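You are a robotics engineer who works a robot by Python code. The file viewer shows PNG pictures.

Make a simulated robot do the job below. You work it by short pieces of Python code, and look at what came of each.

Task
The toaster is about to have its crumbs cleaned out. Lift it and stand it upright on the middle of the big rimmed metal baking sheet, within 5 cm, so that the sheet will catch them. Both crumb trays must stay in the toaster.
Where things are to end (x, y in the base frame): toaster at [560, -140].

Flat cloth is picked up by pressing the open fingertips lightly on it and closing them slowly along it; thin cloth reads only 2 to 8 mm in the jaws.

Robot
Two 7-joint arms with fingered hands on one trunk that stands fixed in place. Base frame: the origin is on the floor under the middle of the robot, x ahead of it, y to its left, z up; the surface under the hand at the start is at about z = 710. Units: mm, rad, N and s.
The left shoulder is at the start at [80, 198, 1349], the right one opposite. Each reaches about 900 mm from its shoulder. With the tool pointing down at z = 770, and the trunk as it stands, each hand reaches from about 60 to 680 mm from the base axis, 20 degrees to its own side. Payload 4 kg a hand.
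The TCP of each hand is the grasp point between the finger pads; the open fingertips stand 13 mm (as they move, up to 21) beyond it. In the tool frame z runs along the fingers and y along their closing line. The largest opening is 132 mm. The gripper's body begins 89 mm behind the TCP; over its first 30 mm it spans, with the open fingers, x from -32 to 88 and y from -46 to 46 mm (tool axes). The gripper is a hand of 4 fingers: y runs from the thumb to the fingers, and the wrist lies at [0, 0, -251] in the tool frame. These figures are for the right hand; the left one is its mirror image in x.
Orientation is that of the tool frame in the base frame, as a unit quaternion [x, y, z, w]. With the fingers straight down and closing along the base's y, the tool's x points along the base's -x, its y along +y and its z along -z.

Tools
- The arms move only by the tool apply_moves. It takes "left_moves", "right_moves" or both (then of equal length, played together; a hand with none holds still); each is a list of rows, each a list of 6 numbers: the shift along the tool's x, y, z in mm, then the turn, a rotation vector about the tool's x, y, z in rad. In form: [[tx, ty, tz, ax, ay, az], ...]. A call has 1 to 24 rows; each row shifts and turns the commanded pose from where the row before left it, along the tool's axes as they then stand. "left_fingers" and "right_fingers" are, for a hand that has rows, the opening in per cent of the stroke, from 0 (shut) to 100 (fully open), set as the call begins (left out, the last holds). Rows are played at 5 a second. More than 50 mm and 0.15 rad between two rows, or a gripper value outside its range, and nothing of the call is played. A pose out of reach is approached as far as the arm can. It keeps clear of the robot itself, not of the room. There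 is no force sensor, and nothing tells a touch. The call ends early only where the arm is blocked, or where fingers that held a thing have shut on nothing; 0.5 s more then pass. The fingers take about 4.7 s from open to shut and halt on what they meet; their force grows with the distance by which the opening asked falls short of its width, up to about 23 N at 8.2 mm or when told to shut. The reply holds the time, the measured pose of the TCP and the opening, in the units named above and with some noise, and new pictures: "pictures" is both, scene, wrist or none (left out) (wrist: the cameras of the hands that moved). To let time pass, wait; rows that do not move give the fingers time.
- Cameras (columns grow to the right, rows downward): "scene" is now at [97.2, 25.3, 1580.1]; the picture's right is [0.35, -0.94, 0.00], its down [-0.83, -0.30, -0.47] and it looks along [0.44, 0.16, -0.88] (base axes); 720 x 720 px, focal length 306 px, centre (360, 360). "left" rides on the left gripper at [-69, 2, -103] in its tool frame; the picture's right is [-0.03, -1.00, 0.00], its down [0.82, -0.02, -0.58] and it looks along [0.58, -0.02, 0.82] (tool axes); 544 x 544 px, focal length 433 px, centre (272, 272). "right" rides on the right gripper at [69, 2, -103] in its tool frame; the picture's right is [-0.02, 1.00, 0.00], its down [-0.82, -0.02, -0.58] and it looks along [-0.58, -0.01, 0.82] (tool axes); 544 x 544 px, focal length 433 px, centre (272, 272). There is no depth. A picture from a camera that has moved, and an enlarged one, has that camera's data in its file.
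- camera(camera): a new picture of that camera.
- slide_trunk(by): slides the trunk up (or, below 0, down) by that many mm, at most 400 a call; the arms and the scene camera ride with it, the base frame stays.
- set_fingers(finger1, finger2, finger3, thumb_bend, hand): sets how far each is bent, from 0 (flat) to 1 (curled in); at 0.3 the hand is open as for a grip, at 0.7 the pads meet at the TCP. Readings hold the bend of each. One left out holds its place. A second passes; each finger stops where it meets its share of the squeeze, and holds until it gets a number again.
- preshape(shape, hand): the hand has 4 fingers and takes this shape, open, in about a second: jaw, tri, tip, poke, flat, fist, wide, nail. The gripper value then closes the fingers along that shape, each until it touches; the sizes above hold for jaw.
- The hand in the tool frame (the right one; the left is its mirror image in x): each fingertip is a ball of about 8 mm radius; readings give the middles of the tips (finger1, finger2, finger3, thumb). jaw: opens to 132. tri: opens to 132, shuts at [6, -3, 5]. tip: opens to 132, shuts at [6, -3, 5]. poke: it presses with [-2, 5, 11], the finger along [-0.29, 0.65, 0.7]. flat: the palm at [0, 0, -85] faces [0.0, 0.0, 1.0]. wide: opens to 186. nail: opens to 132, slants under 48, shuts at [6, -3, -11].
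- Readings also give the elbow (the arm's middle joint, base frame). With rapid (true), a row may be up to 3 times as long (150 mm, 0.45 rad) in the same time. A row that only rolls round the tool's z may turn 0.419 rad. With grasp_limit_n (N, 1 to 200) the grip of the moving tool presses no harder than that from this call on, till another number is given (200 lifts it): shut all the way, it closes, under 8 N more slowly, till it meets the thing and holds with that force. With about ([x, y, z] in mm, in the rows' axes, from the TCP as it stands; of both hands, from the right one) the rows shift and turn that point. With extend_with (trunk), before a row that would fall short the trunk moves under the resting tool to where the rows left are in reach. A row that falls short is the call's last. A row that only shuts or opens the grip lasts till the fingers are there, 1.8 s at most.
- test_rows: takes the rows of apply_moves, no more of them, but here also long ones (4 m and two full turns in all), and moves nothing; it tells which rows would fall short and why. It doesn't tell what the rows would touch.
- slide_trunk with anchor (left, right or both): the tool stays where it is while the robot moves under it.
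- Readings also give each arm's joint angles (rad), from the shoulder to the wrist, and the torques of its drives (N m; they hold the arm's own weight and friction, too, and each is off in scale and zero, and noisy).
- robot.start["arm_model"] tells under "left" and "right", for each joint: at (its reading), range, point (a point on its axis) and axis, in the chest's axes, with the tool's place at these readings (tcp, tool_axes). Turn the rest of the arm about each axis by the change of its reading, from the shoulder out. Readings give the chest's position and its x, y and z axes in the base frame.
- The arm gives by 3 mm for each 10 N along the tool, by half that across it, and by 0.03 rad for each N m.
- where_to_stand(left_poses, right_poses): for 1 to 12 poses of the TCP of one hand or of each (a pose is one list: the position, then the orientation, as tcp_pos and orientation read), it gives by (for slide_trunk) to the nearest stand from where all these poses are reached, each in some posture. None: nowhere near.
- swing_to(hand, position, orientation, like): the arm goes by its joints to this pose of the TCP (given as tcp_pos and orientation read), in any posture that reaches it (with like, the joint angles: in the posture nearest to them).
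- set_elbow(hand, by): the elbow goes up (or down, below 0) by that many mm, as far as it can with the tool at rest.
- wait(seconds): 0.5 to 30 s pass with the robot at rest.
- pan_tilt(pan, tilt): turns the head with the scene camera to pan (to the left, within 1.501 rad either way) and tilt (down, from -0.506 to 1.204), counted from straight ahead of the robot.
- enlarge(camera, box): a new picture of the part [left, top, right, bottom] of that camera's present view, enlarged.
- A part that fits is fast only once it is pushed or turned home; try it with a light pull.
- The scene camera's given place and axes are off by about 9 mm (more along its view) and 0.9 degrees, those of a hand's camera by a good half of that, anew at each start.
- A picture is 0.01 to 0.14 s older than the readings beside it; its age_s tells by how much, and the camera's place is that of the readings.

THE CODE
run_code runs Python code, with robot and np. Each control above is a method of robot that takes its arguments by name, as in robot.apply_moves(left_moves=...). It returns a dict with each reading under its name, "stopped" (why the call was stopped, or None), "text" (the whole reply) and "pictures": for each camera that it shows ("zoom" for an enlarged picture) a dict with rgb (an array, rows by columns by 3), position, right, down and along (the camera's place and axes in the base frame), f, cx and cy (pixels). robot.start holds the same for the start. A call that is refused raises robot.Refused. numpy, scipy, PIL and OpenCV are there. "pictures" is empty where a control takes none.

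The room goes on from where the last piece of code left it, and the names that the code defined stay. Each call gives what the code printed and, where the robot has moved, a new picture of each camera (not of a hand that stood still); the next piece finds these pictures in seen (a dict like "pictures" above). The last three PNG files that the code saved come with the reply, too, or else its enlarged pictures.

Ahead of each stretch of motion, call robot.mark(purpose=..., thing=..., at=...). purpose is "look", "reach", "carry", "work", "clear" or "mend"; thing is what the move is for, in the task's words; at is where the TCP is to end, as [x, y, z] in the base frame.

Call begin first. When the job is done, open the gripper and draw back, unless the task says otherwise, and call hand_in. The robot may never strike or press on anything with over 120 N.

Request:
begin()

```text
The code runs in /workdir/runs/start0.
clock: 0.0
left_tcp_pos: [220.3, 452.6, 904.5]
left_orientation: [0.0, 1.0, 0.0, 0.0]
left_opening: 131.7
left_shape: jaw
left_bend: [0.3, 0.3, 0.3, 0.3]
left_fingertips: [[-18.1, 73.7, 5.2], [18.1, 74.1, 4.4], [18.2, -74.0, 4.2], [-18.1, -73.6, 4.3]]
left_joint angles: [1.07, -0.581, 0.925, 1.655, 2.026, 2.66, 2.527]
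left_joint torques: [0.69, 5.94, 12.85, 5.82, 0.2, 0.06, 0.07]
left_elbow: [82.7, 196.2, 1064.2]
right_tcp_pos: [312.7, -43.4, 937.2]
right_orientation: [0.001, 1.0, 0.0, 0.0]
right_opening: 131.9
right_shape: jaw
right_bend: [0.3, 0.3, 0.3, 0.3]
right_fingertips: [[16.7, 73.7, 4.3], [-17.7, 74.0, 5.5], [-17.9, -73.8, 4.3], [17.7, -73.6, 5.4]]
right_joint angles: [-0.578, -0.78, 1.229, 1.557, 2.014, 2.676, 1.019]
right_joint torques: [-0.11, 3.91, 9.21, 5.99, -0.02, -0.05, -0.06]
right_elbow: [68.7, -205.5, 1090.7]
trunk travel left (down, up): [-758.0, 82.0]
chest position: [0.5, 1.6, 1349.3]
chest axes: [[1.0, 0.0004, -0.0006], [-0.0004, 1.0, -0.0006], [0.0006, 0.0006, 1.0]]
head pan, tilt: [0.353, 1.079]
at 0 s; pictures: scene, right, left
```

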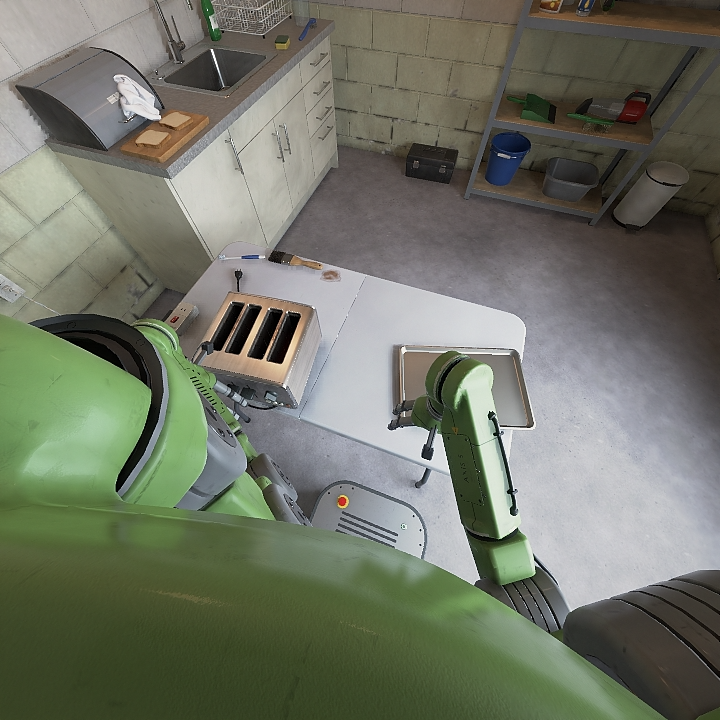

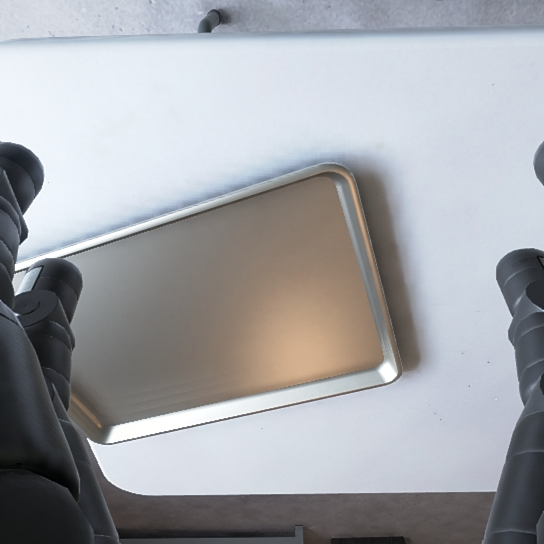

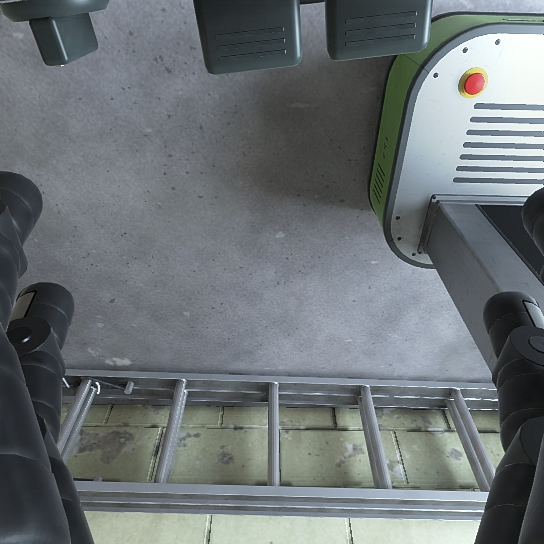

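```python
from PIL import Image
print(robot.start.keys())
print(robot.start["arm_model"])
for k,v in robot.start["pictures"].items():
    print(k,{a:b for a,b in v.items() if a!='rgb'})
z=robot.enlarge(camera="scene",box=[170,260,350,440])
z1=z['pictures']['zoom']
print({a:b for a,b in z1.items() if a!='rgb'}, z1['rgb'].shape)
Image.fromarray(z1['rgb']).save('z1.png')
z=robot.enlarge(camera="scene",box=[140,200,560,520])
z2=z['pictures']['zoom']
Image.fromarray(z2['rgb']).save('z2.png')
```

```text
dict_keys(['stopped', 'text', 'clock', 'left_tcp_pos', 'left_orientation', 'left_opening', 'left_shape', 'left_bend', 'left_fingertips', 'left_joint angles', 'left_joint torques', 'left_elbow', 'right_tcp_pos', 'right_orientation', 'right_opening', 'right_shape', 'right_bend', 'right_fingertips', 'right_joint angles', 'right_joint torques', 'right_elbow', 'trunk travel left (down, up)', 'chest position', 'chest axes', 'head pan, tilt', 'pictures', 'arm_model'])
{'left': {'at': [1.07041, -0.58172, 0.92468, 1.65544, 2.02685, 2.66058, 2.52724], 'range': [[-1.8675, 1.8675], [-1.15192, 2.16421], [-0.45379, 1.65806], [0.03491, 2.56563], [-2.86234, 2.86234], [-2.86234, 2.86234], [-3.00197, 3.00197]], 'point': [[79.1, 196.7, 100.4], [79.1, 196.7, 0.3], [35.0, 115.8, -140.1], [78.4, 195.3, -286.1], [128.2, 286.3, -278.3], [218.7, 451.9, -192.1], [218.8, 452.0, -262.1]], 'axis': [[-0.0006, -0.0006, 1.0], [0.8774, -0.4797, 0.0003], [0.8774, -0.4797, 0.0003], [0.8774, -0.4797, 0.0003], [-0.4363, -0.7982, -0.4154], [-0.7079, -0.4996, 0.4993], [-0.0008, -0.0006, 1.0]], 'slides': [False, False, False, False, False, False, False], 'tcp': [218.9, 452.1, -443.4], 'tool_axes': [[-1.0, -0.0001, -0.0008], [-0.0001, 1.0, 0.0006], [0.0008, 0.0006, -1.0]]}, 'right': {'at': [-0.57718, -0.78069, 1.22924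, 1.55596, 2.01376, 2.67594, 1.0198], 'range': [[-1.8675, 1.8675], [-1.15192, 2.16421], [-0.45379, 1.65806], [0.03491, 2.56563], [-2.86234, 2.86234], [-2.86234, 2.86234], [-3.00197, 3.00197]], 'point': [[79.1, -198.4, 100.1], [79.1, -198.3, 0.1], [-19.8, -262.7, -119.3], [68.5, -205.2, -255.0], [155.4, -148.6, -246.5], [313.1, -45.9, -159.2], [313.2, -45.9, -229.2]], 'axis': [[0.0006, 0.0006, -1.0], [0.5456, -0.838, -0.0001], [0.5456, -0.838, -0.0001], [0.5456, -0.838, -0.0001], [0.7602, 0.4949, 0.421], [0.4537, 0.7383, -0.4991], [0.0009, 0.001, -1.0]], 'slides': [False, False, False, False, False, False, False], 'tcp': [313.4, -45.7, -410.5], 'tool_axes': [[-1.0, -0.0003, -0.0009], [-0.0002, 1.0, 0.001], [0.0009, 0.001, -1.0]]}}
scene {'position': array([  97.2,   25.3, 1580.1]), 'right': array([ 3.454e-01, -9.384e-01,  3.000e-04]), 'down': array([-0.8276, -0.3048, -0.4714]), 'along': array([ 0.4425,  0.1626, -0.8819]), 'f': 305.6, 'cx': 360.0, 'cy': 360.0, 'age_s': 0.044}
right {'position': array([ 245.4,  -42.1, 1040.7]), 'right': array([2.520e-02, 9.997e-01, 8.000e-04]), 'down': array([ 0.8156, -0.0209,  0.5783]), 'along': array([ 0.5781, -0.0139, -0.8158]), 'f': 432.6, 'cx': 272.0, 'cy': 272.0, 'age_s': 0.021}
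left {'position': array([ 288.2,  455.4, 1008.5]), 'right': array([ 0.0256, -0.9997,  0.0013]), 'down': array([-0.8162, -0.0202,  0.5775]), 'along': array([-0.5773, -0.0158, -0.8164]), 'f': 432.6, 'cx': 272.0, 'cy': 272.0, 'age_s': 0.043}
{'position': array([  97.2,   25.3, 1580.1]), 'right': array([ 3.454e-01, -9.384e-01,  3.000e-04]), 'down': array([-0.8276, -0.3048, -0.4714]), 'along': array([ 0.4425,  0.1626, -0.8819]), 'f': 1222.3, 'cx': 760.0, 'cy': 400.0, 'age_s': 0.044} (720, 720, 3)
at 0 s; pictures: z1.png, z2.png
```

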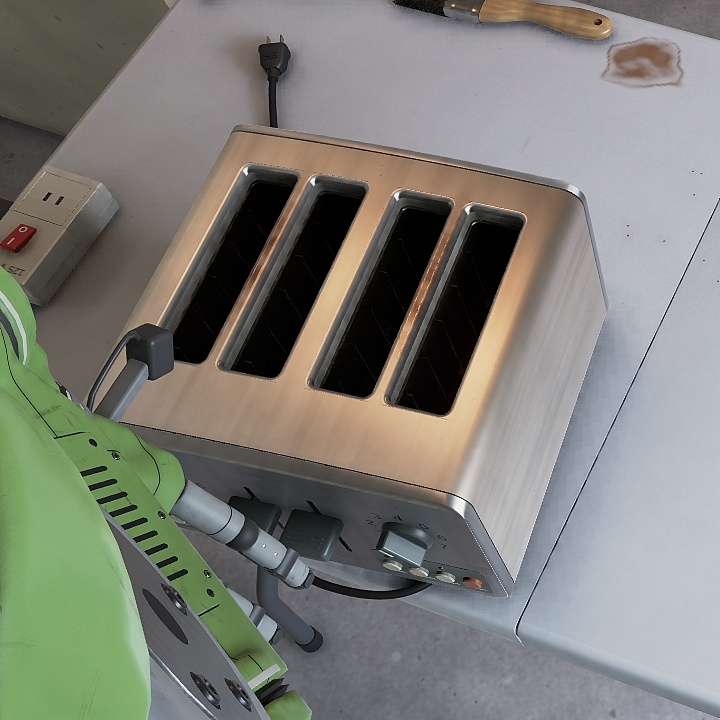

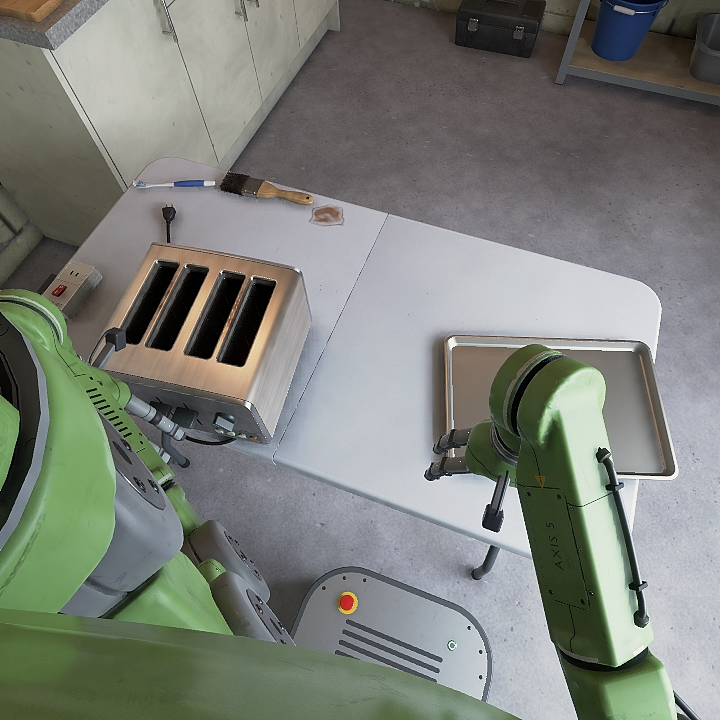

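```python
def ray(c,u,v):
    d=np.array(c['along'])+np.array(c['right'])*(u-c['cx'])/c['f']+np.array(c['down'])*(v-c['cy'])/c['f']
    return np.array(c['position']),d
def onz(c,u,v,z):
    o,d=ray(c,u,v); return o+d*(z-o[2])/d[2]
def proj(c,p):
    q=np.array(p,float)-c['position']; w=q@c['along']
    return np.array([c['cx']+c['f']*(q@c['right'])/w, c['cy']+c['f']*(q@c['down'])/w])
np.set_printoptions(precision=1,suppress=True)
print('bottom corners', onz(z1,510,597,715), onz(z1,607,312,715))
for zz in (870,880,890,900,910,920):
    print(zz,[onz(z1,u,v,zz) for u,v in [(465,503),(583,190),(235,125),(100,418)]])
print('table',[onz(z2,u,v,710) for u,v in [(274,461),(388,213),(655,290),(165,160),(530,557),(637,487)]])
print('sheet',[onz(z2,u,v,730) for u,v in [(446,335),(648,341),(680,479)]])
R=robot.start['pictures']['right']
print('sheet R',[onz(R,u,v,730) for u,v in [(348,160),(404,383),(97,447)]])
print('table R',[onz(R,u,v,710) for u,v in [(30,40),(540,28),(130,494),(490,491)]])
print('plug',onz(z1,274,55,715),onz(z1,273,120,715), 'cord', onz(z1,370,595,715))
z3=robot.enlarge(camera="scene",box=[195,335,315,455])['pictures']['zoom']
Image.fromarray(z3['rgb']).save('z3.png')
z4=robot.enlarge(camera="left",box=[0,0,544,200])['pictures']['zoom']
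Image.fromarray(z4['rgb']).save('z4.png')
z5=robot.enlarge(camera="scene",box=[150,230,270,350])['pictures']['zoom']
Image.fromarray(z5['rgb']).save('z5.png')
```

```text
bottom corners [312.6 301.1 715. ] [565.3 333.4 715. ]
870 [array([320.2, 305.3, 870. ]), array([571.2, 336.4, 870. ]), array([536.8, 605.7, 870. ]), array([291.9, 556.3, 870. ])]
880 [array([317. , 301.3, 880. ]), array([564.5, 332. , 880. ]), array([530.6, 597.5, 880. ]), array([289.2, 548.8, 880. ])]
890 [array([313.9, 297.4, 890. ]), array([557.9, 327.6, 890. ]), array([524.4, 589.3, 890. ]), array([286.5, 541.4, 890. ])]
900 [array([310.7, 293.4, 900. ]), array([551.2, 323.2, 900. ]), array([518.2, 581.2, 900. ]), array([283.7, 533.9, 900. ])]
910 [array([307.6, 289.5, 910. ]), array([544.5, 318.8, 910. ]), array([512., 573., 910.]), array([281. , 526.4, 910. ])]
920 [array([304.5, 285.6, 920. ]), array([537.8, 314.5, 920. ]), array([505.8, 564.8, 920. ]), array([278.2, 518.9, 920. ])]
table [array([289.4, 283.4, 710. ]), array([888.8, 290.7, 710. ]), array([ 879.7, -287.7,  710. ]), array([863.9, 842. , 710. ]), array([ 287.9, -160.3,  710. ]), array([ 458.2, -304. ,  710. ])]
sheet [array([618.9,  78.4, 730. ]), array([ 737.4, -281.1,  730. ]), array([ 487.7, -361. ,  730. ])]
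sheet R [array([364.9,  11.7, 730. ]), array([615.7,  91. , 730. ]), array([ 724.6, -269.9,  730. ])]
table R [array([ 282.6, -207.1,  710. ]), array([284.1, 136.7, 710. ]), array([ 874.8, -266.8,  710. ]), array([880.5, 261.2, 710. ])]
plug [719.5 743.5 715. ] [649.8 702.9 715. ] cord [278.2 398.9 715. ]
at 0 s; pictures: z3.png, z4.png, z5.png
```

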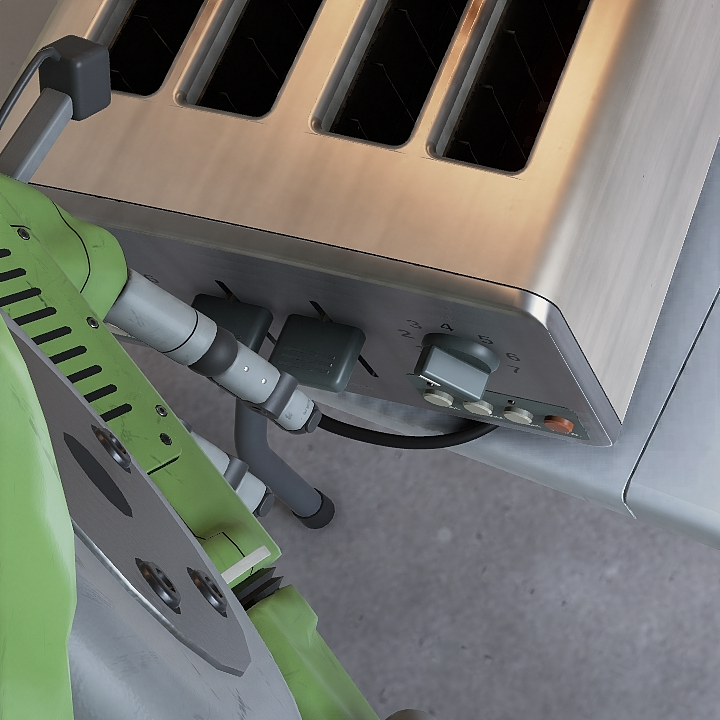

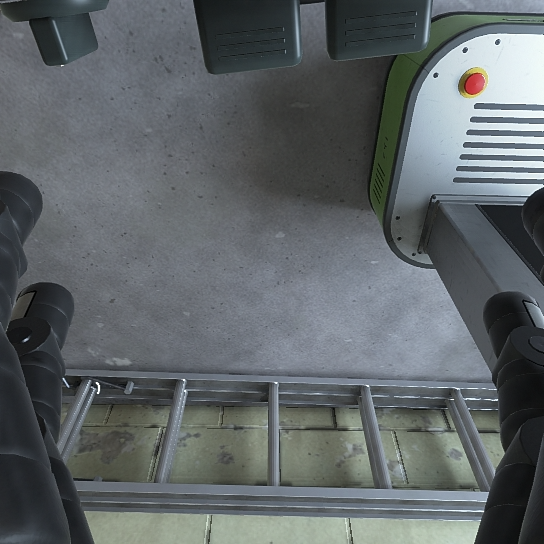

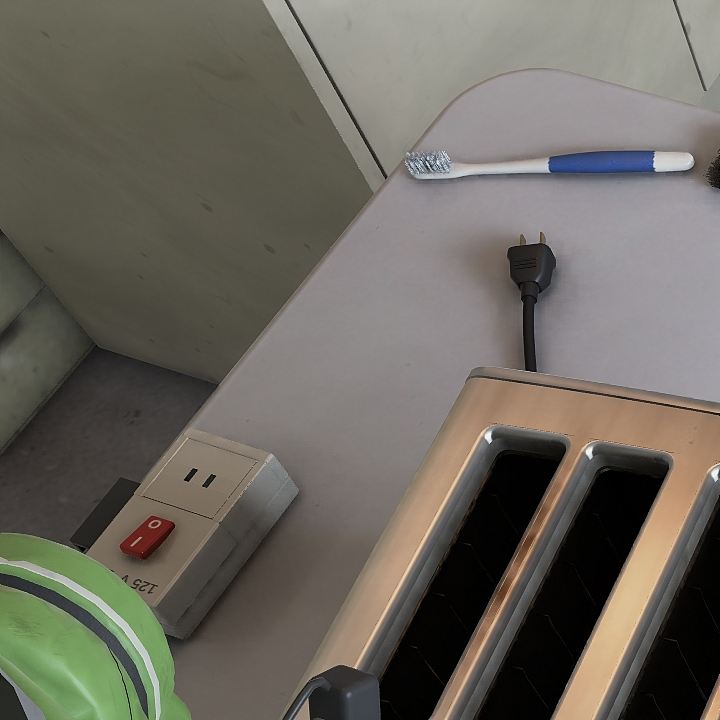

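```python
z6=robot.enlarge(camera="scene",box=[370,350,490,470])['pictures']['zoom']
Image.fromarray(z6['rgb']).save('z6.png')
z7=robot.enlarge(camera="scene",box=[235,295,355,415])['pictures']['zoom']
Image.fromarray(z7['rgb']).save('z7.png')
z8=robot.enlarge(camera="left",box=[0,150,394,544])['pictures']['zoom']
im=(255*(z8['rgb']/255.)**0.6).astype(np.uint8)
Image.fromarray(im).save('z8.png')
```

```text
at 0 s; pictures: z6.png, z7.png, z8.png
```

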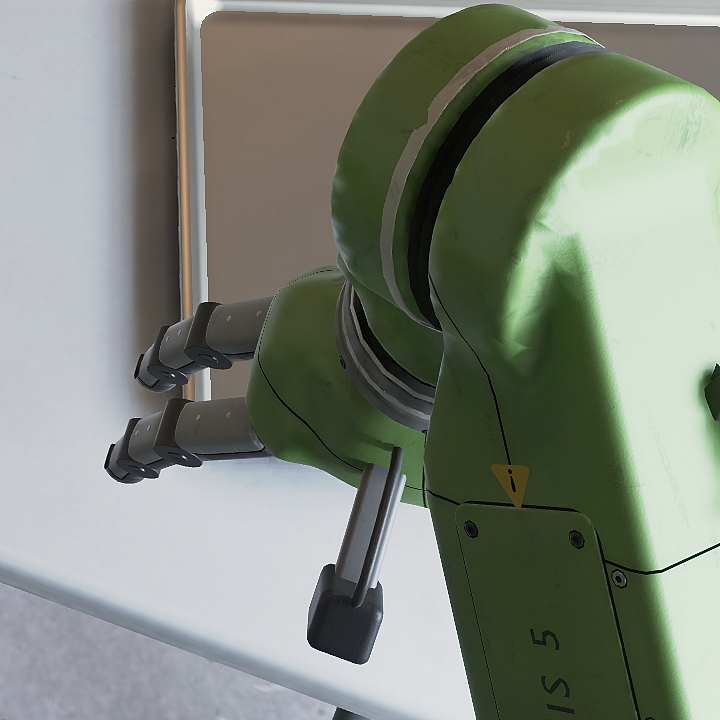

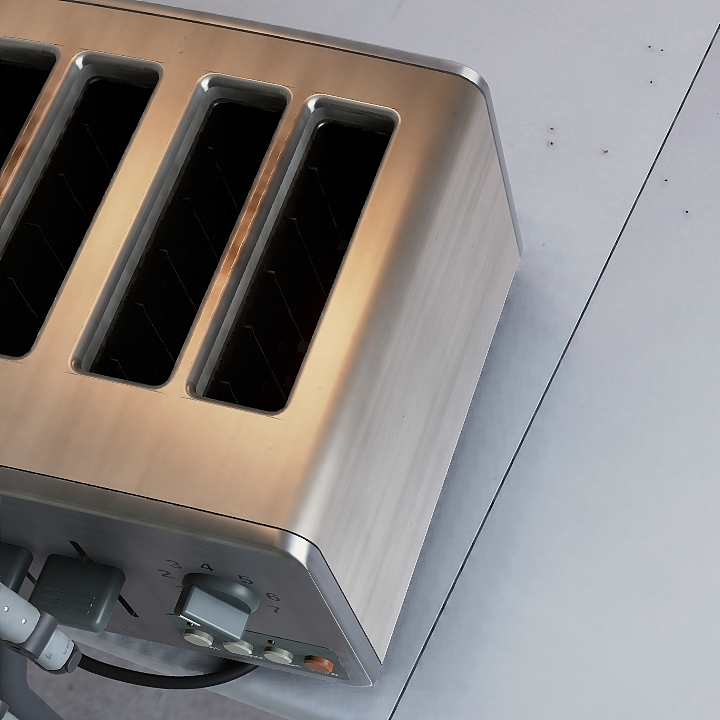

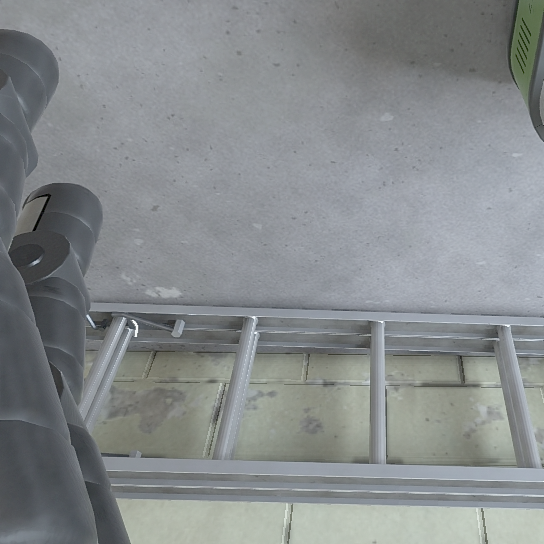

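```python
from scipy.spatial.transform import Rotation as Rot
from scipy.optimize import least_squares
from PIL import ImageDraw
S=robot.start
def tips(r,h):
    R=Rot.from_quat(r[h+'_orientation']).as_matrix()
    return np.array(r[h+'_tcp_pos'])+np.array(r[h+'_fingertips'])@R.T
def draw(c,pts=(),lines=(),name='o.png',rad=8):
    im=Image.fromarray(c['rgb']).copy(); d=ImageDraw.Draw(im)
    for p in pts:
        u,v=proj(c,p); w=(np.array(p)-c['position'])@c['along']; r=rad*c['f']/w
        if w>0: d.ellipse([u-r,v-r,u+r,v+r],outline=(255,0,0))
    for a,b in lines:
        P=[np.array(a)+(np.array(b)-np.array(a))*t for t in np.linspace(0,1,30)]
        P=[tuple(proj(c,p)) for p in P if (p-c['position'])@c['along']>20]
        if len(P)>1: d.line(P,fill=(0,255,255))
    im.save(name)
draw(z3,tips(S,'left'),name='o1.png'); draw(z6,tips(S,'right'),name='o2.png')
for zz in (875,885,895):
    P=np.array([onz(z1,u,v,zz) for u,v in [(245,161),(528,212),(449,419),(152,358)]])
    print(zz,P,P.mean(0))
def box(cx,cy,yaw,D,W,z0,z1_):
    f=np.array([np.cos(yaw),np.sin(yaw),0]);n=np.array([-np.sin(yaw),np.cos(yaw),0])
    C=[np.array([cx,cy,0])+f*a*D/2+n*b*W/2 for a,b in [(-1,-1),(1,-1),(1,1),(-1,1)]]
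    L=[]
    for i in range(4):
        for z in (z0,z1_): L.append((C[i]+[0,0,z],C[(i+1)%4]+[0,0,z]))
        L.append((C[i]+[0,0,z0],C[i]+[0,0,z1_]))
    return L
draw(z1,lines=box(421,448,np.radians(7.2),254,270,718,888),name='o3.png')
AM=S['arm_model']
def fk(h,q):
    m=AM[h];R=np.eye(3);t=np.zeros(3);pts=[];axs=[]
    for i in range(7):
        p=np.array(m['point'][i]);a=np.array(m['axis'][i]);a=a/np.linalg.norm(a)
        pts.append(R@p+t);axs.append(R@a)
        Ri=Rot.from_rotvec(a*(q[i]-m['at'][i])).as_matrix()
        t=R@(p-Ri@p)+t;R=R@Ri
    return R@np.array(m['tcp'])+t,R@np.array(m['tool_axes']).T,np.array(pts),np.array(axs)
print(fk('left',S['left_joint angles'])[:2])
```

```text
875 [[506.8 576.6 875. ]
 [536.4 362.9 875. ]
 [368.2 339.8 875. ]
 [340.8 546.4 875. ]] [438.  456.4 875. ]
885 [[501.  568.8 885. ]
 [530.2 358.1 885. ]
 [364.3 335.3 885. ]
 [337.3 539.  885. ]] [433.2 450.3 885. ]
895 [[495.1 561.  895. ]
 [524.  353.4 895. ]
 [360.5 330.9 895. ]
 [333.9 531.6 895. ]] [428.4 444.2 895. ]
(array([ 218.9,  452.5, -443.2]), array([[-1.,  0.,  0.],
       [ 0.,  1.,  0.],
       [-0.,  0., -1.]]))
at 0 s; pictures: o1.png, o2.png, o3.png
```

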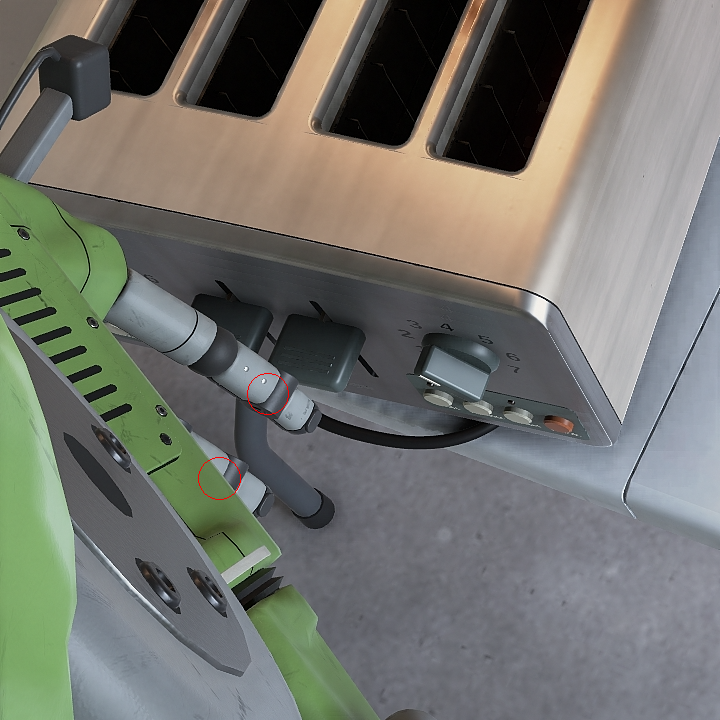

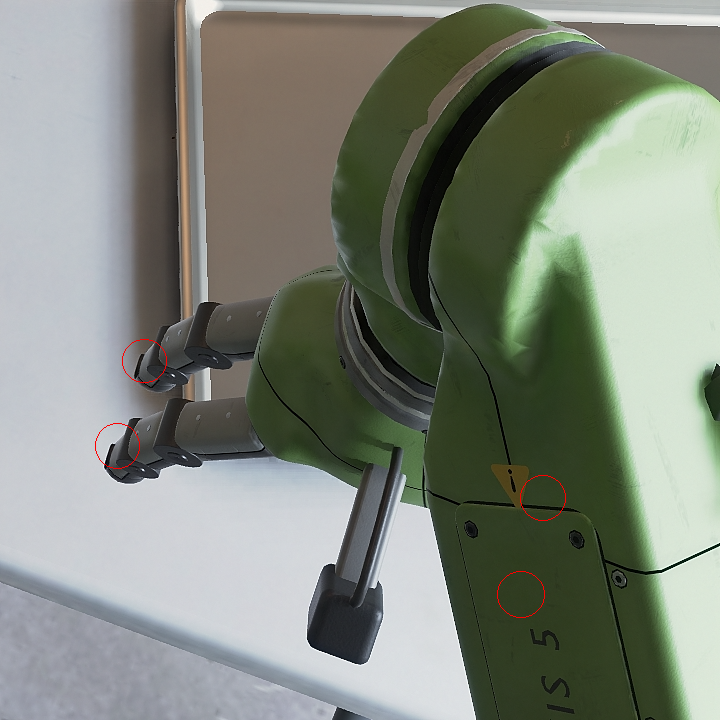

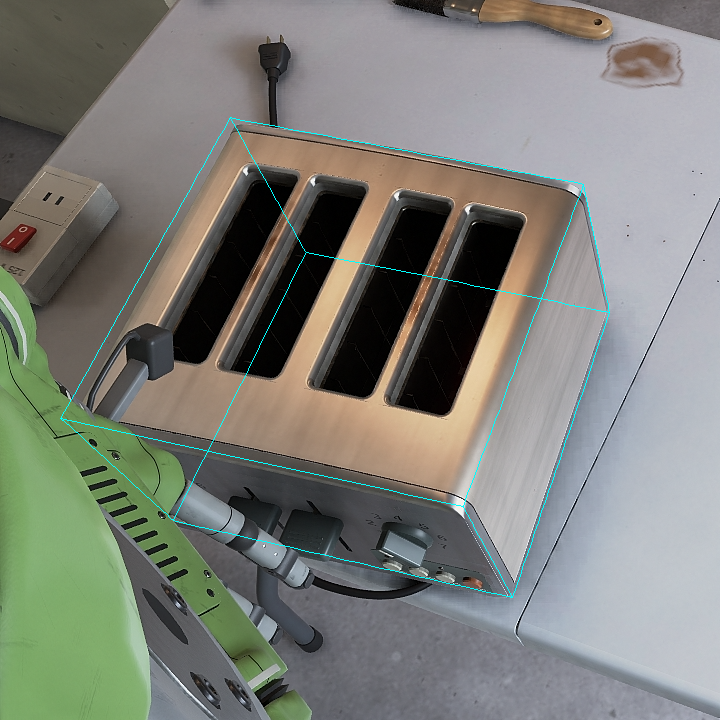

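```python
def corr(c,x):
    A=np.array([c['right'],c['down'],c['along']]).T
    B=A@Rot.from_rotvec(x[3:6]).as_matrix()
    d=dict(c);d['position']=np.array(c['position'])+A@x[:3];d['right'],d['down'],d['along']=B.T
    return d
TL=tips(S,'left');TR=tips(S,'right')
obs=[(z3,TL[3],(298,413)),(z3,TL[2],(251,497)),(z6,TR[1],(157,373)),(z6,TR[0],(127,463))]
def res(x):
    r=[(proj(corr(c,x),p)-uv)/3 for c,p,uv in obs]
    return np.concatenate(r+[x[:3]/[5,5,8],x[3:]/0.009])
xs=least_squares(res,np.zeros(6),x_scale=[1,1,1,.001,.001,.001]).x
print(xs[:3],np.degrees(xs[3:]),res(xs))
c1=corr(z1,xs);c2=corr(z2,xs)
print('bottom', onz(c1,512,596,718), onz(c1,608,312,718))
for zz in (875,885,895):
    print(zz,[onz(c1,u,v,zz) for u,v in [(467,503),(585,186),(231,119)]])
    P=np.array([onz(c1,u,v,zz) for u,v in [(245,161),(528,212),(449,419),(152,358)]]);print('  slots mid',P.mean(0))
print('sheet',[onz(c2,u,v,733) for u,v in [(446,335),(648,341),(680,479)]])
print('table',[onz(c2,u,v,710) for u,v in [(274,461),(388,213),(655,290),(165,160),(530,557),(637,487)]])
c5=corr(z5,xs)
print('strip',onz(c5,299,490,710),onz(c5,185,640,710),'plug',onz(c5,532,265,718),onz(c5,531,370,714))
def tri(views):
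    A=np.zeros((3,3));b=np.zeros(3)
    for c,u,v in views:
        o,d=ray(c,u,v);d=d/np.linalg.norm(d);M=np.eye(3)-np.outer(d,d);A+=M;b+=M@o
    p=np.linalg.solve(A,b);return p,[proj(c,p)-(u,v) for c,u,v in views]
Lc=S['pictures']['left'];c3=corr(z3,xs)
print('lever corner',tri([(Lc,429,48),(c3,337,386)]))
print('lever edge dir',onz(Lc,208,73,850),onz(Lc,429,49,850))
```

```text
[ -0.2  -3.8 -13. ] [ 0.4 -0.4  0.3] [-0.4  0.1 -0.3 -0.3 -0.3  1.   0.9 -1.  -0.  -0.8 -1.6  0.7 -0.8  0.5]
bottom [317.2 312.3 718. ] [573.6 345.6 718. ]
875 [array([323.8, 315. , 875. ]), array([583.2, 348.2, 875. ]), array([550.2, 630.6, 875. ])]
  slots mid [446.7 474.2 875. ]
885 [array([320.6, 310.9, 885. ]), array([576.4, 343.7, 885. ]), array([543.9, 622.2, 885. ])]
  slots mid [441.8 468.  885. ]
895 [array([317.5, 306.9, 895. ]), array([569.6, 339.2, 895. ]), array([537.5, 613.8, 895. ])]
  slots mid [436.9 461.7 895. ]
sheet [array([626.3,  86.7, 733. ]), array([ 743.8, -276.9,  733. ]), array([ 490.7, -356.8,  733. ])]
table [array([293.1, 296.2, 710. ]), array([905.4, 303.8, 710. ]), array([ 890.5, -284.6,  710. ]), array([885.4, 872.1, 710. ]), array([ 290.2, -154.9,  710. ]), array([ 462.3, -300.3,  710. ])]
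strip [531.1 809.7 710. ] [417.2 809.3 710. ] plug [732.1 765.5 718. ] [657.9 723.4 714. ]
lever corner (array([267.1, 399.7, 840.7]), [array([ 1.5, -2.4]), array([-1.5,  1.2])])
lever edge dir [258.1 476.1 850. ] [267.2 403.  850. ]
at 0 s; pictures: none, as the robot has not moved
```

```python
import cv2
def ortho(c,z,x0,x1,y0,y1,s=2.0):
    X,Y=np.meshgrid(np.arange(x1,x0,-1/s),np.arange(y1,y0,-1/s),indexing='ij')
    Q=np.stack([X,Y,np.full_like(X,z)],-1)-c['position'];w=Q@c['along']
    U=c['cx']+c['f']*(Q@c['right'])/w-0.5;V=c['cy']+c['f']*(Q@c['down'])/w-0.5
    return cv2.remap(c['rgb'],U.astype(np.float32),V.astype(np.float32),cv2.INTER_CUBIC)
r1=robot.enlarge(camera="right",box=[180,140,450,410])['pictures']['zoom']
Image.fromarray(r1['rgb']).save('r1.png')
r2=robot.enlarge(camera="right",box=[0,200,270,470])['pictures']['zoom']
Image.fromarray(r2['rgb']).save('r2.png')
s1=robot.enlarge(camera="scene",box=[380,310,550,480])['pictures']['zoom']
Image.fromarray(s1['rgb']).save('s1.png')
```

```text
at 0 s; pictures: r1.png, r2.png, s1.png
```

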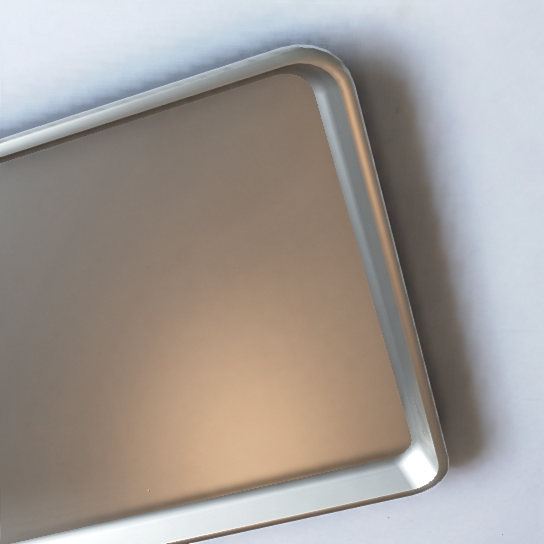

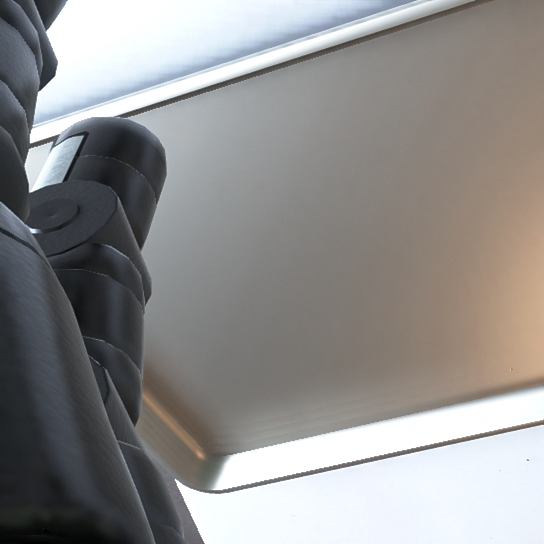

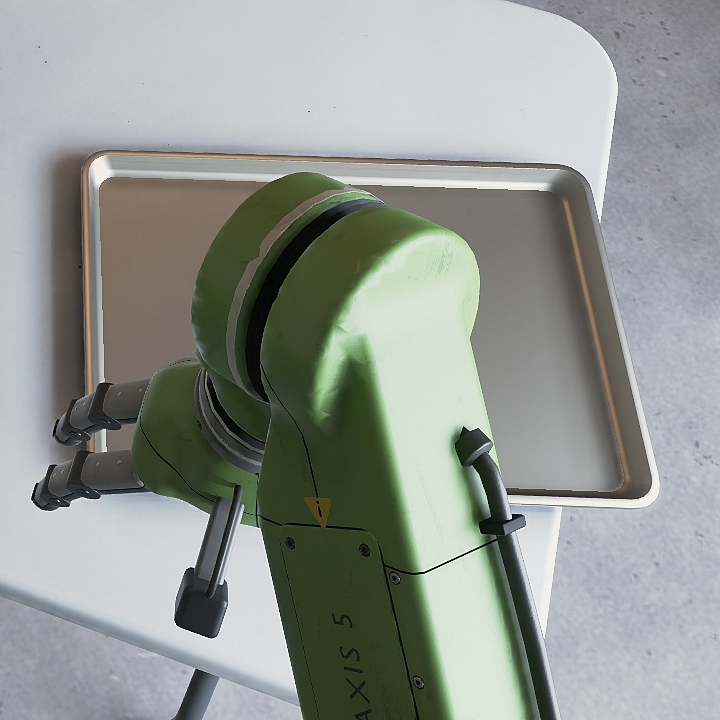

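```python
cs1=corr(s1,xs)
def sh(p,yaw=np.radians(17.7)):
    d=np.array(p[:2])-[560,-140];return np.array([d@[np.cos(yaw),np.sin(yaw)],d@[-np.sin(yaw),np.cos(yaw)]])
for zr in (735,):
    print('scene rim far',[sh(onz(cs1,u,v,zr)) for u,v in [(110,150),(555,164)]])
    print('scene rim near',[sh(onz(cs1,u,v,zr)) for u,v in [(520,504),(635,508)]])
    print('scene rim left',[sh(onz(cs1,u,v,zr)) for u,v in [(81,180),(84,380)]])
    print('scene rim right',[sh(onz(cs1,u,v,zr)) for u,v in [(591,190),(659,480)]])
    print('R rim near',[sh(onz(c,u,v,zr)) for c,u,v in [(r1,280,47),(r1,0,140),(r2,40,124)]])
    print('R rim near inner',[sh(onz(c,u,v,zr)) for c,u,v in [(r1,280,66),(r1,0,158),(r2,40,144)]])
    print('R rim far',[sh(onz(c,u,v,zr)) for c,u,v in [(r1,420,492),(r1,190,543),(r2,230,492)]])
    print('R rim left',[sh(onz(c,u,v,zr)) for c,u,v in [(r1,355,85),(r1,448,455)]])
print('scene floor far',[sh(onz(cs1,u,v,712)) for u,v in [(112,177),(550,191)]])
print('scene floor near',[sh(onz(cs1,u,v,712)) for u,v in [(520,488),(610,491)]])
print('scene floor l/r',[sh(onz(cs1,u,v,712)) for u,v in [(100,190),(104,370),(561,200),(623,475)]])
print('R floor far',[sh(onz(c,u,v,712)) for c,u,v in [(r1,398,459),(r1,10,540),(r2,230,455)]])
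print('R floor near',[sh(onz(c,u,v,712)) for c,u,v in [(r1,280,74),(r1,0,163),(r2,130,119)]])
print('R floor left',[sh(onz(c,u,v,712)) for c,u,v in [(r1,315,95),(r1,412,440)]])
print('tri floor corner',tri([(cs1,103,181),(r1,409,452)]),tri([(cs1,558,194),(r2,208,458)]))
print('tri rim corner',tri([(cs1,88,157),(r1,443,479)]),tri([(cs1,580,171),(r2,195,488)]))
```

```text
scene rim far [array([131.6, 177.2]), array([ 132.1, -162.8])]
scene rim near [array([-135.3,  -88.9]), array([-134.9, -164.9])]
scene rim left [array([104., 200.]), array([-58.5, 200.8])]
scene rim right [array([ 110.1, -185.5]), array([-114.9, -185.2])]
R rim near [array([-146.4,  182.8]), array([-145.8,   69.6]), array([-146.,  -81.])]
R rim near inner [array([-139.3,  180.9]), array([-138.6,   66. ]), array([-137.3,  -87.7])]
R rim far [array([113.4, 187. ]), array([113.7,  58.7]), array([ 112.8, -145.2])]
R rim left [array([-122.8,  205.4]), array([ 89.9, 205.5])]
scene floor far [array([121. , 173.1]), array([ 121.4, -166.6])]
scene floor near [array([-117. , -101.3]), array([-116.6, -162.8])]
scene floor l/r [array([108.9, 182.8]), array([-41.3, 183.6]), array([ 113.7, -173.6]), array([-104.8, -174.1])]
R floor far [array([111.2, 180.4]), array([104.7, -51.2]), array([ 107.4, -149.7])]
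R floor near [array([-126.2,  179.3]), array([-126.6,   55.7]), array([-125.5,  -61.1])]
R floor left [array([-112.8,  190.3]), array([ 98.9, 190.4])]
tri floor corner (array([620. ,  71.3, 701.9]), [array([-5.3,  1.4]), array([-6.3,  4.2])]) (array([ 738.9, -275.9,  692.5]), [array([1.8, 1.4]), array([2.6, 0.7])])
tri rim corner (array([629.1,  88.3, 714.4]), [array([-5.9,  1.8]), array([-7.1,  4.9])]) (array([ 760.6, -287.4,  700.1]), [array([2.1, 1.5]), array([3. , 0.8])])
at 0 s; pictures: none, as the robot has not moved
```

```python
UP=np.array([0,0,1.])
def axes(yaw): return np.array([np.cos(yaw),np.sin(yaw),0]),np.array([-np.sin(yaw),np.cos(yaw),0])
def hand_pose(h,c,yaw,half,zc,th,ph=0.,cam='in'):
    # half: distance of the fingertip's surface from the toaster's mid-plane; zc: height of the touching tips
    f,n=axes(yaw);o=n if h=='left' else -n
    dn=-UP*np.cos(ph)+f*np.sin(ph)
    z=-o*np.sin(th)+dn*np.cos(th)
    inn=-o*np.cos(th)-dn*np.sin(th)
    camdir=inn if cam=='in' else -inn
    x=-camdir if h=='left' else camdir
    R=np.array([x,np.cross(z,x),z]).T
    tip=np.array([c[0],c[1],zc])+o*(half+8)
    return tip-inn*18-z*13,R
def ik(h,p,R,chest,q0,n=1,seed=0):
    m=AM[h];lo,hi=np.array(m['range']).T;rg=np.random.default_rng(seed);best=None
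    for k in range(n):
        qs=np.clip(np.array(q0)+(rg.normal(size=7)*0.5 if k else 0),lo+.02,hi-.02)
        def r(q):
            t,Rt,_,_=fk(h,q)
            return np.concatenate([t+chest-p,300*Rot.from_matrix(Rt.T@R).as_rotvec(),0.5*(q-q0)])
        s=least_squares(r,qs,bounds=(lo+.01,hi-.01),max_nfev=60)
        e=np.linalg.norm(s.fun[:6])
        if best is None or e<best[0]-0.3: best=(e,s.x)
    return best
C0=np.array([429,463.5]);Y0=np.radians(7.3);C1=np.array([560,-140]);Y1=np.radians(17.7)
np.set_printoptions(precision=2,suppress=True)
for dz in (0,-80,-160):
    ch=np.array(S['chest position'])+[0,0,dz]
    for th in (15,25,35):
        for ph in (0,15,30):
            p,R=hand_pose('left',C0,Y0,138+25,820,np.radians(th),np.radians(ph))
            e,q=ik('left',p,R,ch,np.array(S['left_joint angles']))
            print(dz,th,ph,round(e,1),q,(fk('left',q)[2][3]+ch).round())
```

```text
0 15 0 17.6 [ 1.02  1.14 -0.21  0.33  2.78  1.71  1.69] [ 240.  462. 1207.]
0 15 15 14.9 [ 1.1   0.86 -0.21  0.85  2.85  1.92  1.5 ] [ 197.  429. 1129.]
0 15 30 64.7 [ 1.16  0.69 -0.21  1.2   2.85  2.09  1.37] [ 167.  397. 1088.]
0 25 0 46.9 [ 1.06  1.13 -0.21  0.33  2.82  1.82  1.6 ] [ 229.  467. 1205.]
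0 25 15 41.2 [ 1.13  0.94 -0.21  0.7   2.85  2.01  1.4 ] [ 197.  447. 1150.]
0 25 30 76.1 [ 1.19  0.79 -0.21  1.01  2.85  2.2   1.22] [ 169.  423. 1111.]
0 35 0 76.8 [ 1.1   1.12 -0.21  0.33  2.84  1.94  1.52] [ 219.  471. 1202.]
0 35 15 69.7 [ 1.15  0.98 -0.21  0.61  2.85  2.1   1.31] [ 194.  457. 1162.]
0 35 30 90.7 [ 1.22  0.87 -0.21  0.84  2.85  2.28  1.08] [ 170.  442. 1130.]
-80 15 0 0.0 [1.02 1.03 0.01 0.45 2.59 2.1  1.53] [ 239.  461. 1129.]
-80 15 15 0.0 [1.11 0.68 0.28 0.7  2.76 2.15 1.42] [ 196.  435. 1072.]
-80 15 30 28.1 [ 1.19  0.74 -0.21  1.29  2.85  2.26  1.32] [ 166.  411. 1019.]
-80 25 0 23.9 [ 1.06  1.24 -0.21  0.33  2.71  2.05  1.51] [ 236.  480. 1161.]
-80 25 15 5.9 [ 1.14  1.1  -0.21  0.58  2.85  2.11  1.35] [ 205.  474. 1115.]
-80 25 30 37.2 [ 1.21  0.86 -0.21  1.04  2.85  2.35  1.17] [ 170.  439. 1048.]
-80 35 0 53.2 [ 1.1   1.23 -0.21  0.33  2.73  2.16  1.42] [ 225.  484. 1155.]
-80 35 15 36.7 [ 1.16  1.13 -0.21  0.48  2.85  2.2   1.27] [ 201.  481. 1126.]
-80 35 30 51.0 [ 1.23  0.96 -0.21  0.81  2.85  2.41  1.05] [ 173.  461. 1075.]
-160 15 0 0.0 [1.02 0.9  0.3  0.52 2.34 2.49 1.31] [ 237.  456. 1060.]
-160 15 15 0.0 [1.11 0.64 0.47 0.74 2.57 2.46 1.29] [ 198.  438. 1013.]
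-160 15 30 0.0 [1.21 0.59 0.24 1.1  2.85 2.39 1.3 ] [166. 424. 963.]
-160 25 0 7.6 [ 1.06  1.36 -0.21  0.33  2.57  2.28  1.4 ] [ 241.  489. 1119.]
-160 25 15 0.0 [1.14 0.93 0.2  0.54 2.66 2.44 1.23] [ 204.  473. 1049.]
-160 25 30 2.2 [ 1.23  0.94 -0.21  1.06  2.85  2.48  1.15] [173. 457. 990.]
-160 35 0 35.8 [ 1.1   1.34 -0.21  0.33  2.58  2.41  1.3 ] [ 229.  493. 1111.]
-160 35 15 15.5 [ 1.17  1.31 -0.21  0.33  2.82  2.29  1.22] [ 208.  501. 1103.]
-160 35 30 16.3 [ 1.23  1.08 -0.21  0.74  2.85  2.51  1.02] [ 179.  482. 1031.]
at 0 s; pictures: none, as the robot has not moved
```

```python
TH=np.radians(20);PH=np.radians(12);DZ=160
CAM={'left':'in','right':'out'}
cmd={h:(np.array(S[h+'_tcp_pos']),Rot.from_quat(S[h+'_orientation']).as_matrix()) for h in CAM}
def rows(start,poses):
    p,R=start;out=[]
    for p2,R2 in poses:
        out.append([float(v) for v in np.concatenate([R.T@(p2-p),Rot.from_matrix(R.T@R2).as_rotvec()])]);p,R=p2,R2
    return out
def ease(n,a=0.25):
    t=(np.arange(n)+.5)/n;v=np.minimum(1,np.minimum(t,1-t)/a);return np.cumsum(v)/v.sum()
def slerp(R0,R1,s): return R0@Rot.from_rotvec(s*Rot.from_matrix(R0.T@R1).as_rotvec()).as_matrix()
app={}
for h in CAM:
    p1,R1=hand_pose(h,C0,Y0,138+22,815+DZ,TH,PH,CAM[h]);p0,R0=cmd[h]
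    mid=(p0+p1)/2 if h=='right' else np.array([235,570,985.])
    app[h]=[((1-s)**2*p0+2*s*(1-s)*mid+s*s*p1,slerp(R0,R1,s)) for s in ease(17)]
    rr=np.array(rows(cmd[h],app[h]));print(h,p1,np.linalg.norm(rr[:,:3],axis=1).max(),np.linalg.norm(rr[:,3:],axis=1).max())
f0,n0=axes(Y0)
def dbox(p,c=C0,yaw=Y0,top=892):
    f,n=axes(yaw);d=p-[c[0],c[1],0]
    return np.linalg.norm(np.maximum(0,[abs(d@f)-128,abs(d@n)-138,p[2]-top]))
print([round(min(dbox(p+R@np.array([a,b,13])) for a in(-18,18) for b in (-74,74))) for p,R in app['left']])
print(robot.test_rows(left_moves=rows(cmd['left'],app['left']),right_moves=rows(cmd['right'],app['right']))['text'])
# the whole job in chest terms (z raised by DZ, as the trunk has not sunk yet)
full={}
for h in CAM:
    full[h]=[app[h][8],app[h][-1]]+[hand_pose(h,c,y,hf,z+DZ,TH,PH,CAM[h]) for c,y,hf,z in [(C0,Y0,130,815),(C0,Y0,130,885),((500,350),Y0,130,885),((550,100),(Y0+Y1)/2,130,885),(C1,Y1,130,885),(C1,Y1,130,815),(C1,Y1,170,815),(C1,Y1,190,950)]]
print(robot.test_rows(left_moves=rows(cmd['left'],full['left']),right_moves=rows(cmd['right'],full['right']))['text'])
```

```text
left [403.69 651.17 980.93] 25.961215698124292 0.11944050149301201
right [451.81 275.51 980.93] 27.471930164047066 0.13878642903291566
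[52, 47, 40, 34, 35, 44, 53, 62, 71, 77, 71, 64, 67, 71, 72, 73, 74]
every row is in reach
left fingertips at the last pose, as now bent (base frame): [[477.0, 642.0, 998.0], [475.0, 676.0, 986.0], [331.0, 657.0, 956.0], [333.0, 623.0, 968.0]]
right fingertips at the last pose, as now bent (base frame): [[385.0, 250.0, 956.0], [378.0, 283.0, 968.0], [522.0, 302.0, 998.0], [529.0, 269.0, 986.0]]
every row is in reach
left fingertips at the last pose, as now bent (base frame): [[566.0, 73.0, 1133.0], [558.0, 106.0, 1121.0], [420.0, 62.0, 1090.0], [428.0, 29.0, 1103.0]]
right fingertips at the last pose, as now bent (base frame): [[565.0, -386.0, 1091.0], [553.0, -355.0, 1103.0], [690.0, -311.0, 1134.0], [703.0, -342.0, 1122.0]]
at 0 s; pictures: scene
```

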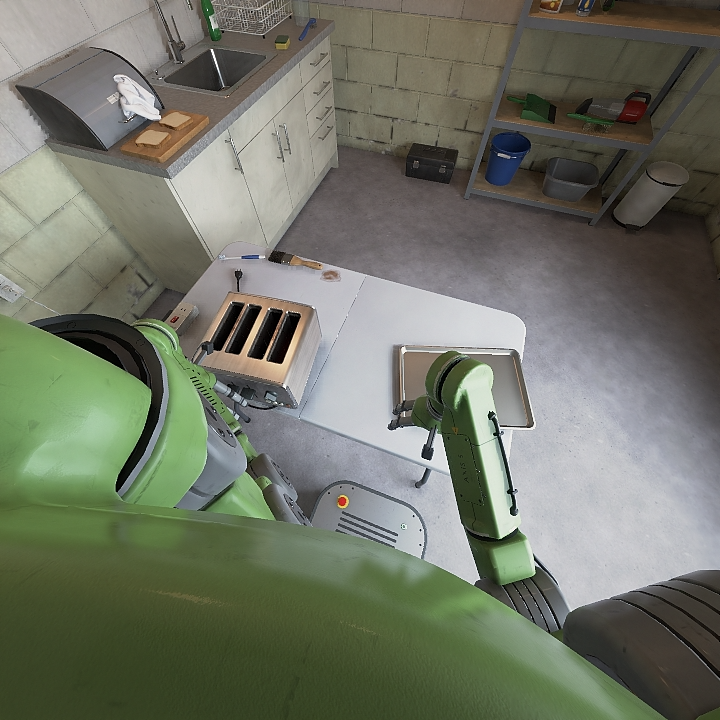

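```python
def go(poses,**kw):
    r=robot.apply_moves(**{h+'_moves':rows(cmd[h],poses[h]) for h in poses},**kw)
    for h in poses: cmd[h]=poses[h][-1]
    return r
def show(r):
    print('stopped',r['stopped'],'clock',r['clock'],'chest',r['chest position'])
    for h in CAM:
        p=np.array(r[h+'_tcp_pos']);R=Rot.from_quat(r[h+'_orientation']).as_matrix()
        print(h,p,'err',p-cmd[h][0],'rot err deg',np.degrees(Rot.from_matrix(R@cmd[h][1].T).as_rotvec()),'open',r[h+'_opening'])
        print('  tips',r[h+'_fingertips']);print('  q',r[h+'_joint angles'],'tau',r[h+'_joint torques'],'elbow',r[h+'_elbow'])
robot.mark(purpose="reach",thing="toaster",at=[float(v) for v in hand_pose('right',C0,Y0,138,815,TH,PH,'out')[0]])
rA=go(app,left_fingers=48,right_fingers=48)
show(rA)
```

```text
stopped None clock 4.7 chest [2.3, 4.4, 1351.0]
left [403.3 651.9 981. ] err [-0.39  0.73  0.07] rot err deg [-0.28  0.21 -0.12] open 62.6
  tips [[-17.5, 39.0, 5.5], [17.9, 39.5, 6.0], [17.8, -39.5, 5.9], [-17.6, -40.5, 5.5]]
  q [1.112, 0.747, 0.532, 0.408, 2.632, 2.367, 1.312] tau [0.45, 25.07, 16.83, 5.98, 0.52, 0.37, 0.04] elbow [207.9, 455.9, 1212.6]
right [455.1 274.9 981. ] err [ 3.29 -0.61  0.07] rot err deg [-0.    0.07 -0.05] open 63.1
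  tips [[17.8, 38.6, 5.8], [-18.1, 39.2, 4.8], [-17.9, -38.6, 5.5], [18.2, -40.1, 4.8]]
  q [-0.845, 0.253, 0.812, 0.869, 2.674, 1.876, 0.106] tau [0.17, 14.86, 11.85, 6.63, 0.17, -0.38, -0.08] elbow [213.6, -44.1, 1142.2]
at 5 s; pictures: scene, right, left
```

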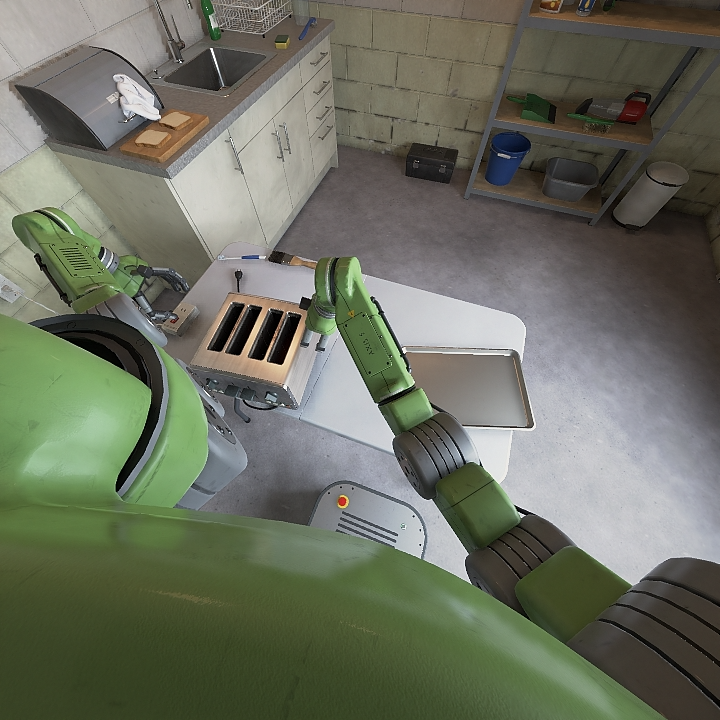

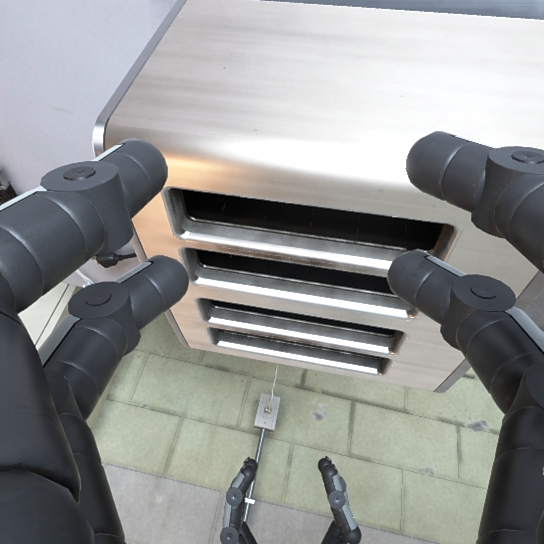

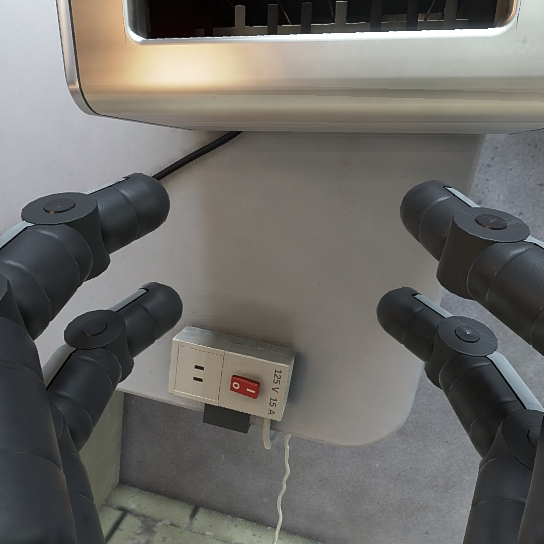

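```python
A_R=seen['right'];A_L=seen['left']
A_S=robot.enlarge(camera="scene",box=[160,255,340,435])['pictures']['zoom']
B=box(*C0,Y0,256,276,718,892)
T=list(tips(rA,'left'))+list(tips(rA,'right'))
draw(corr(A_S,xs),T,B,'o1.png');draw(A_R,T,B,'o2.png');draw(A_L,T,B,'o3.png')
```

```text
at 5 s; pictures: o1.png, o2.png, o3.png
```

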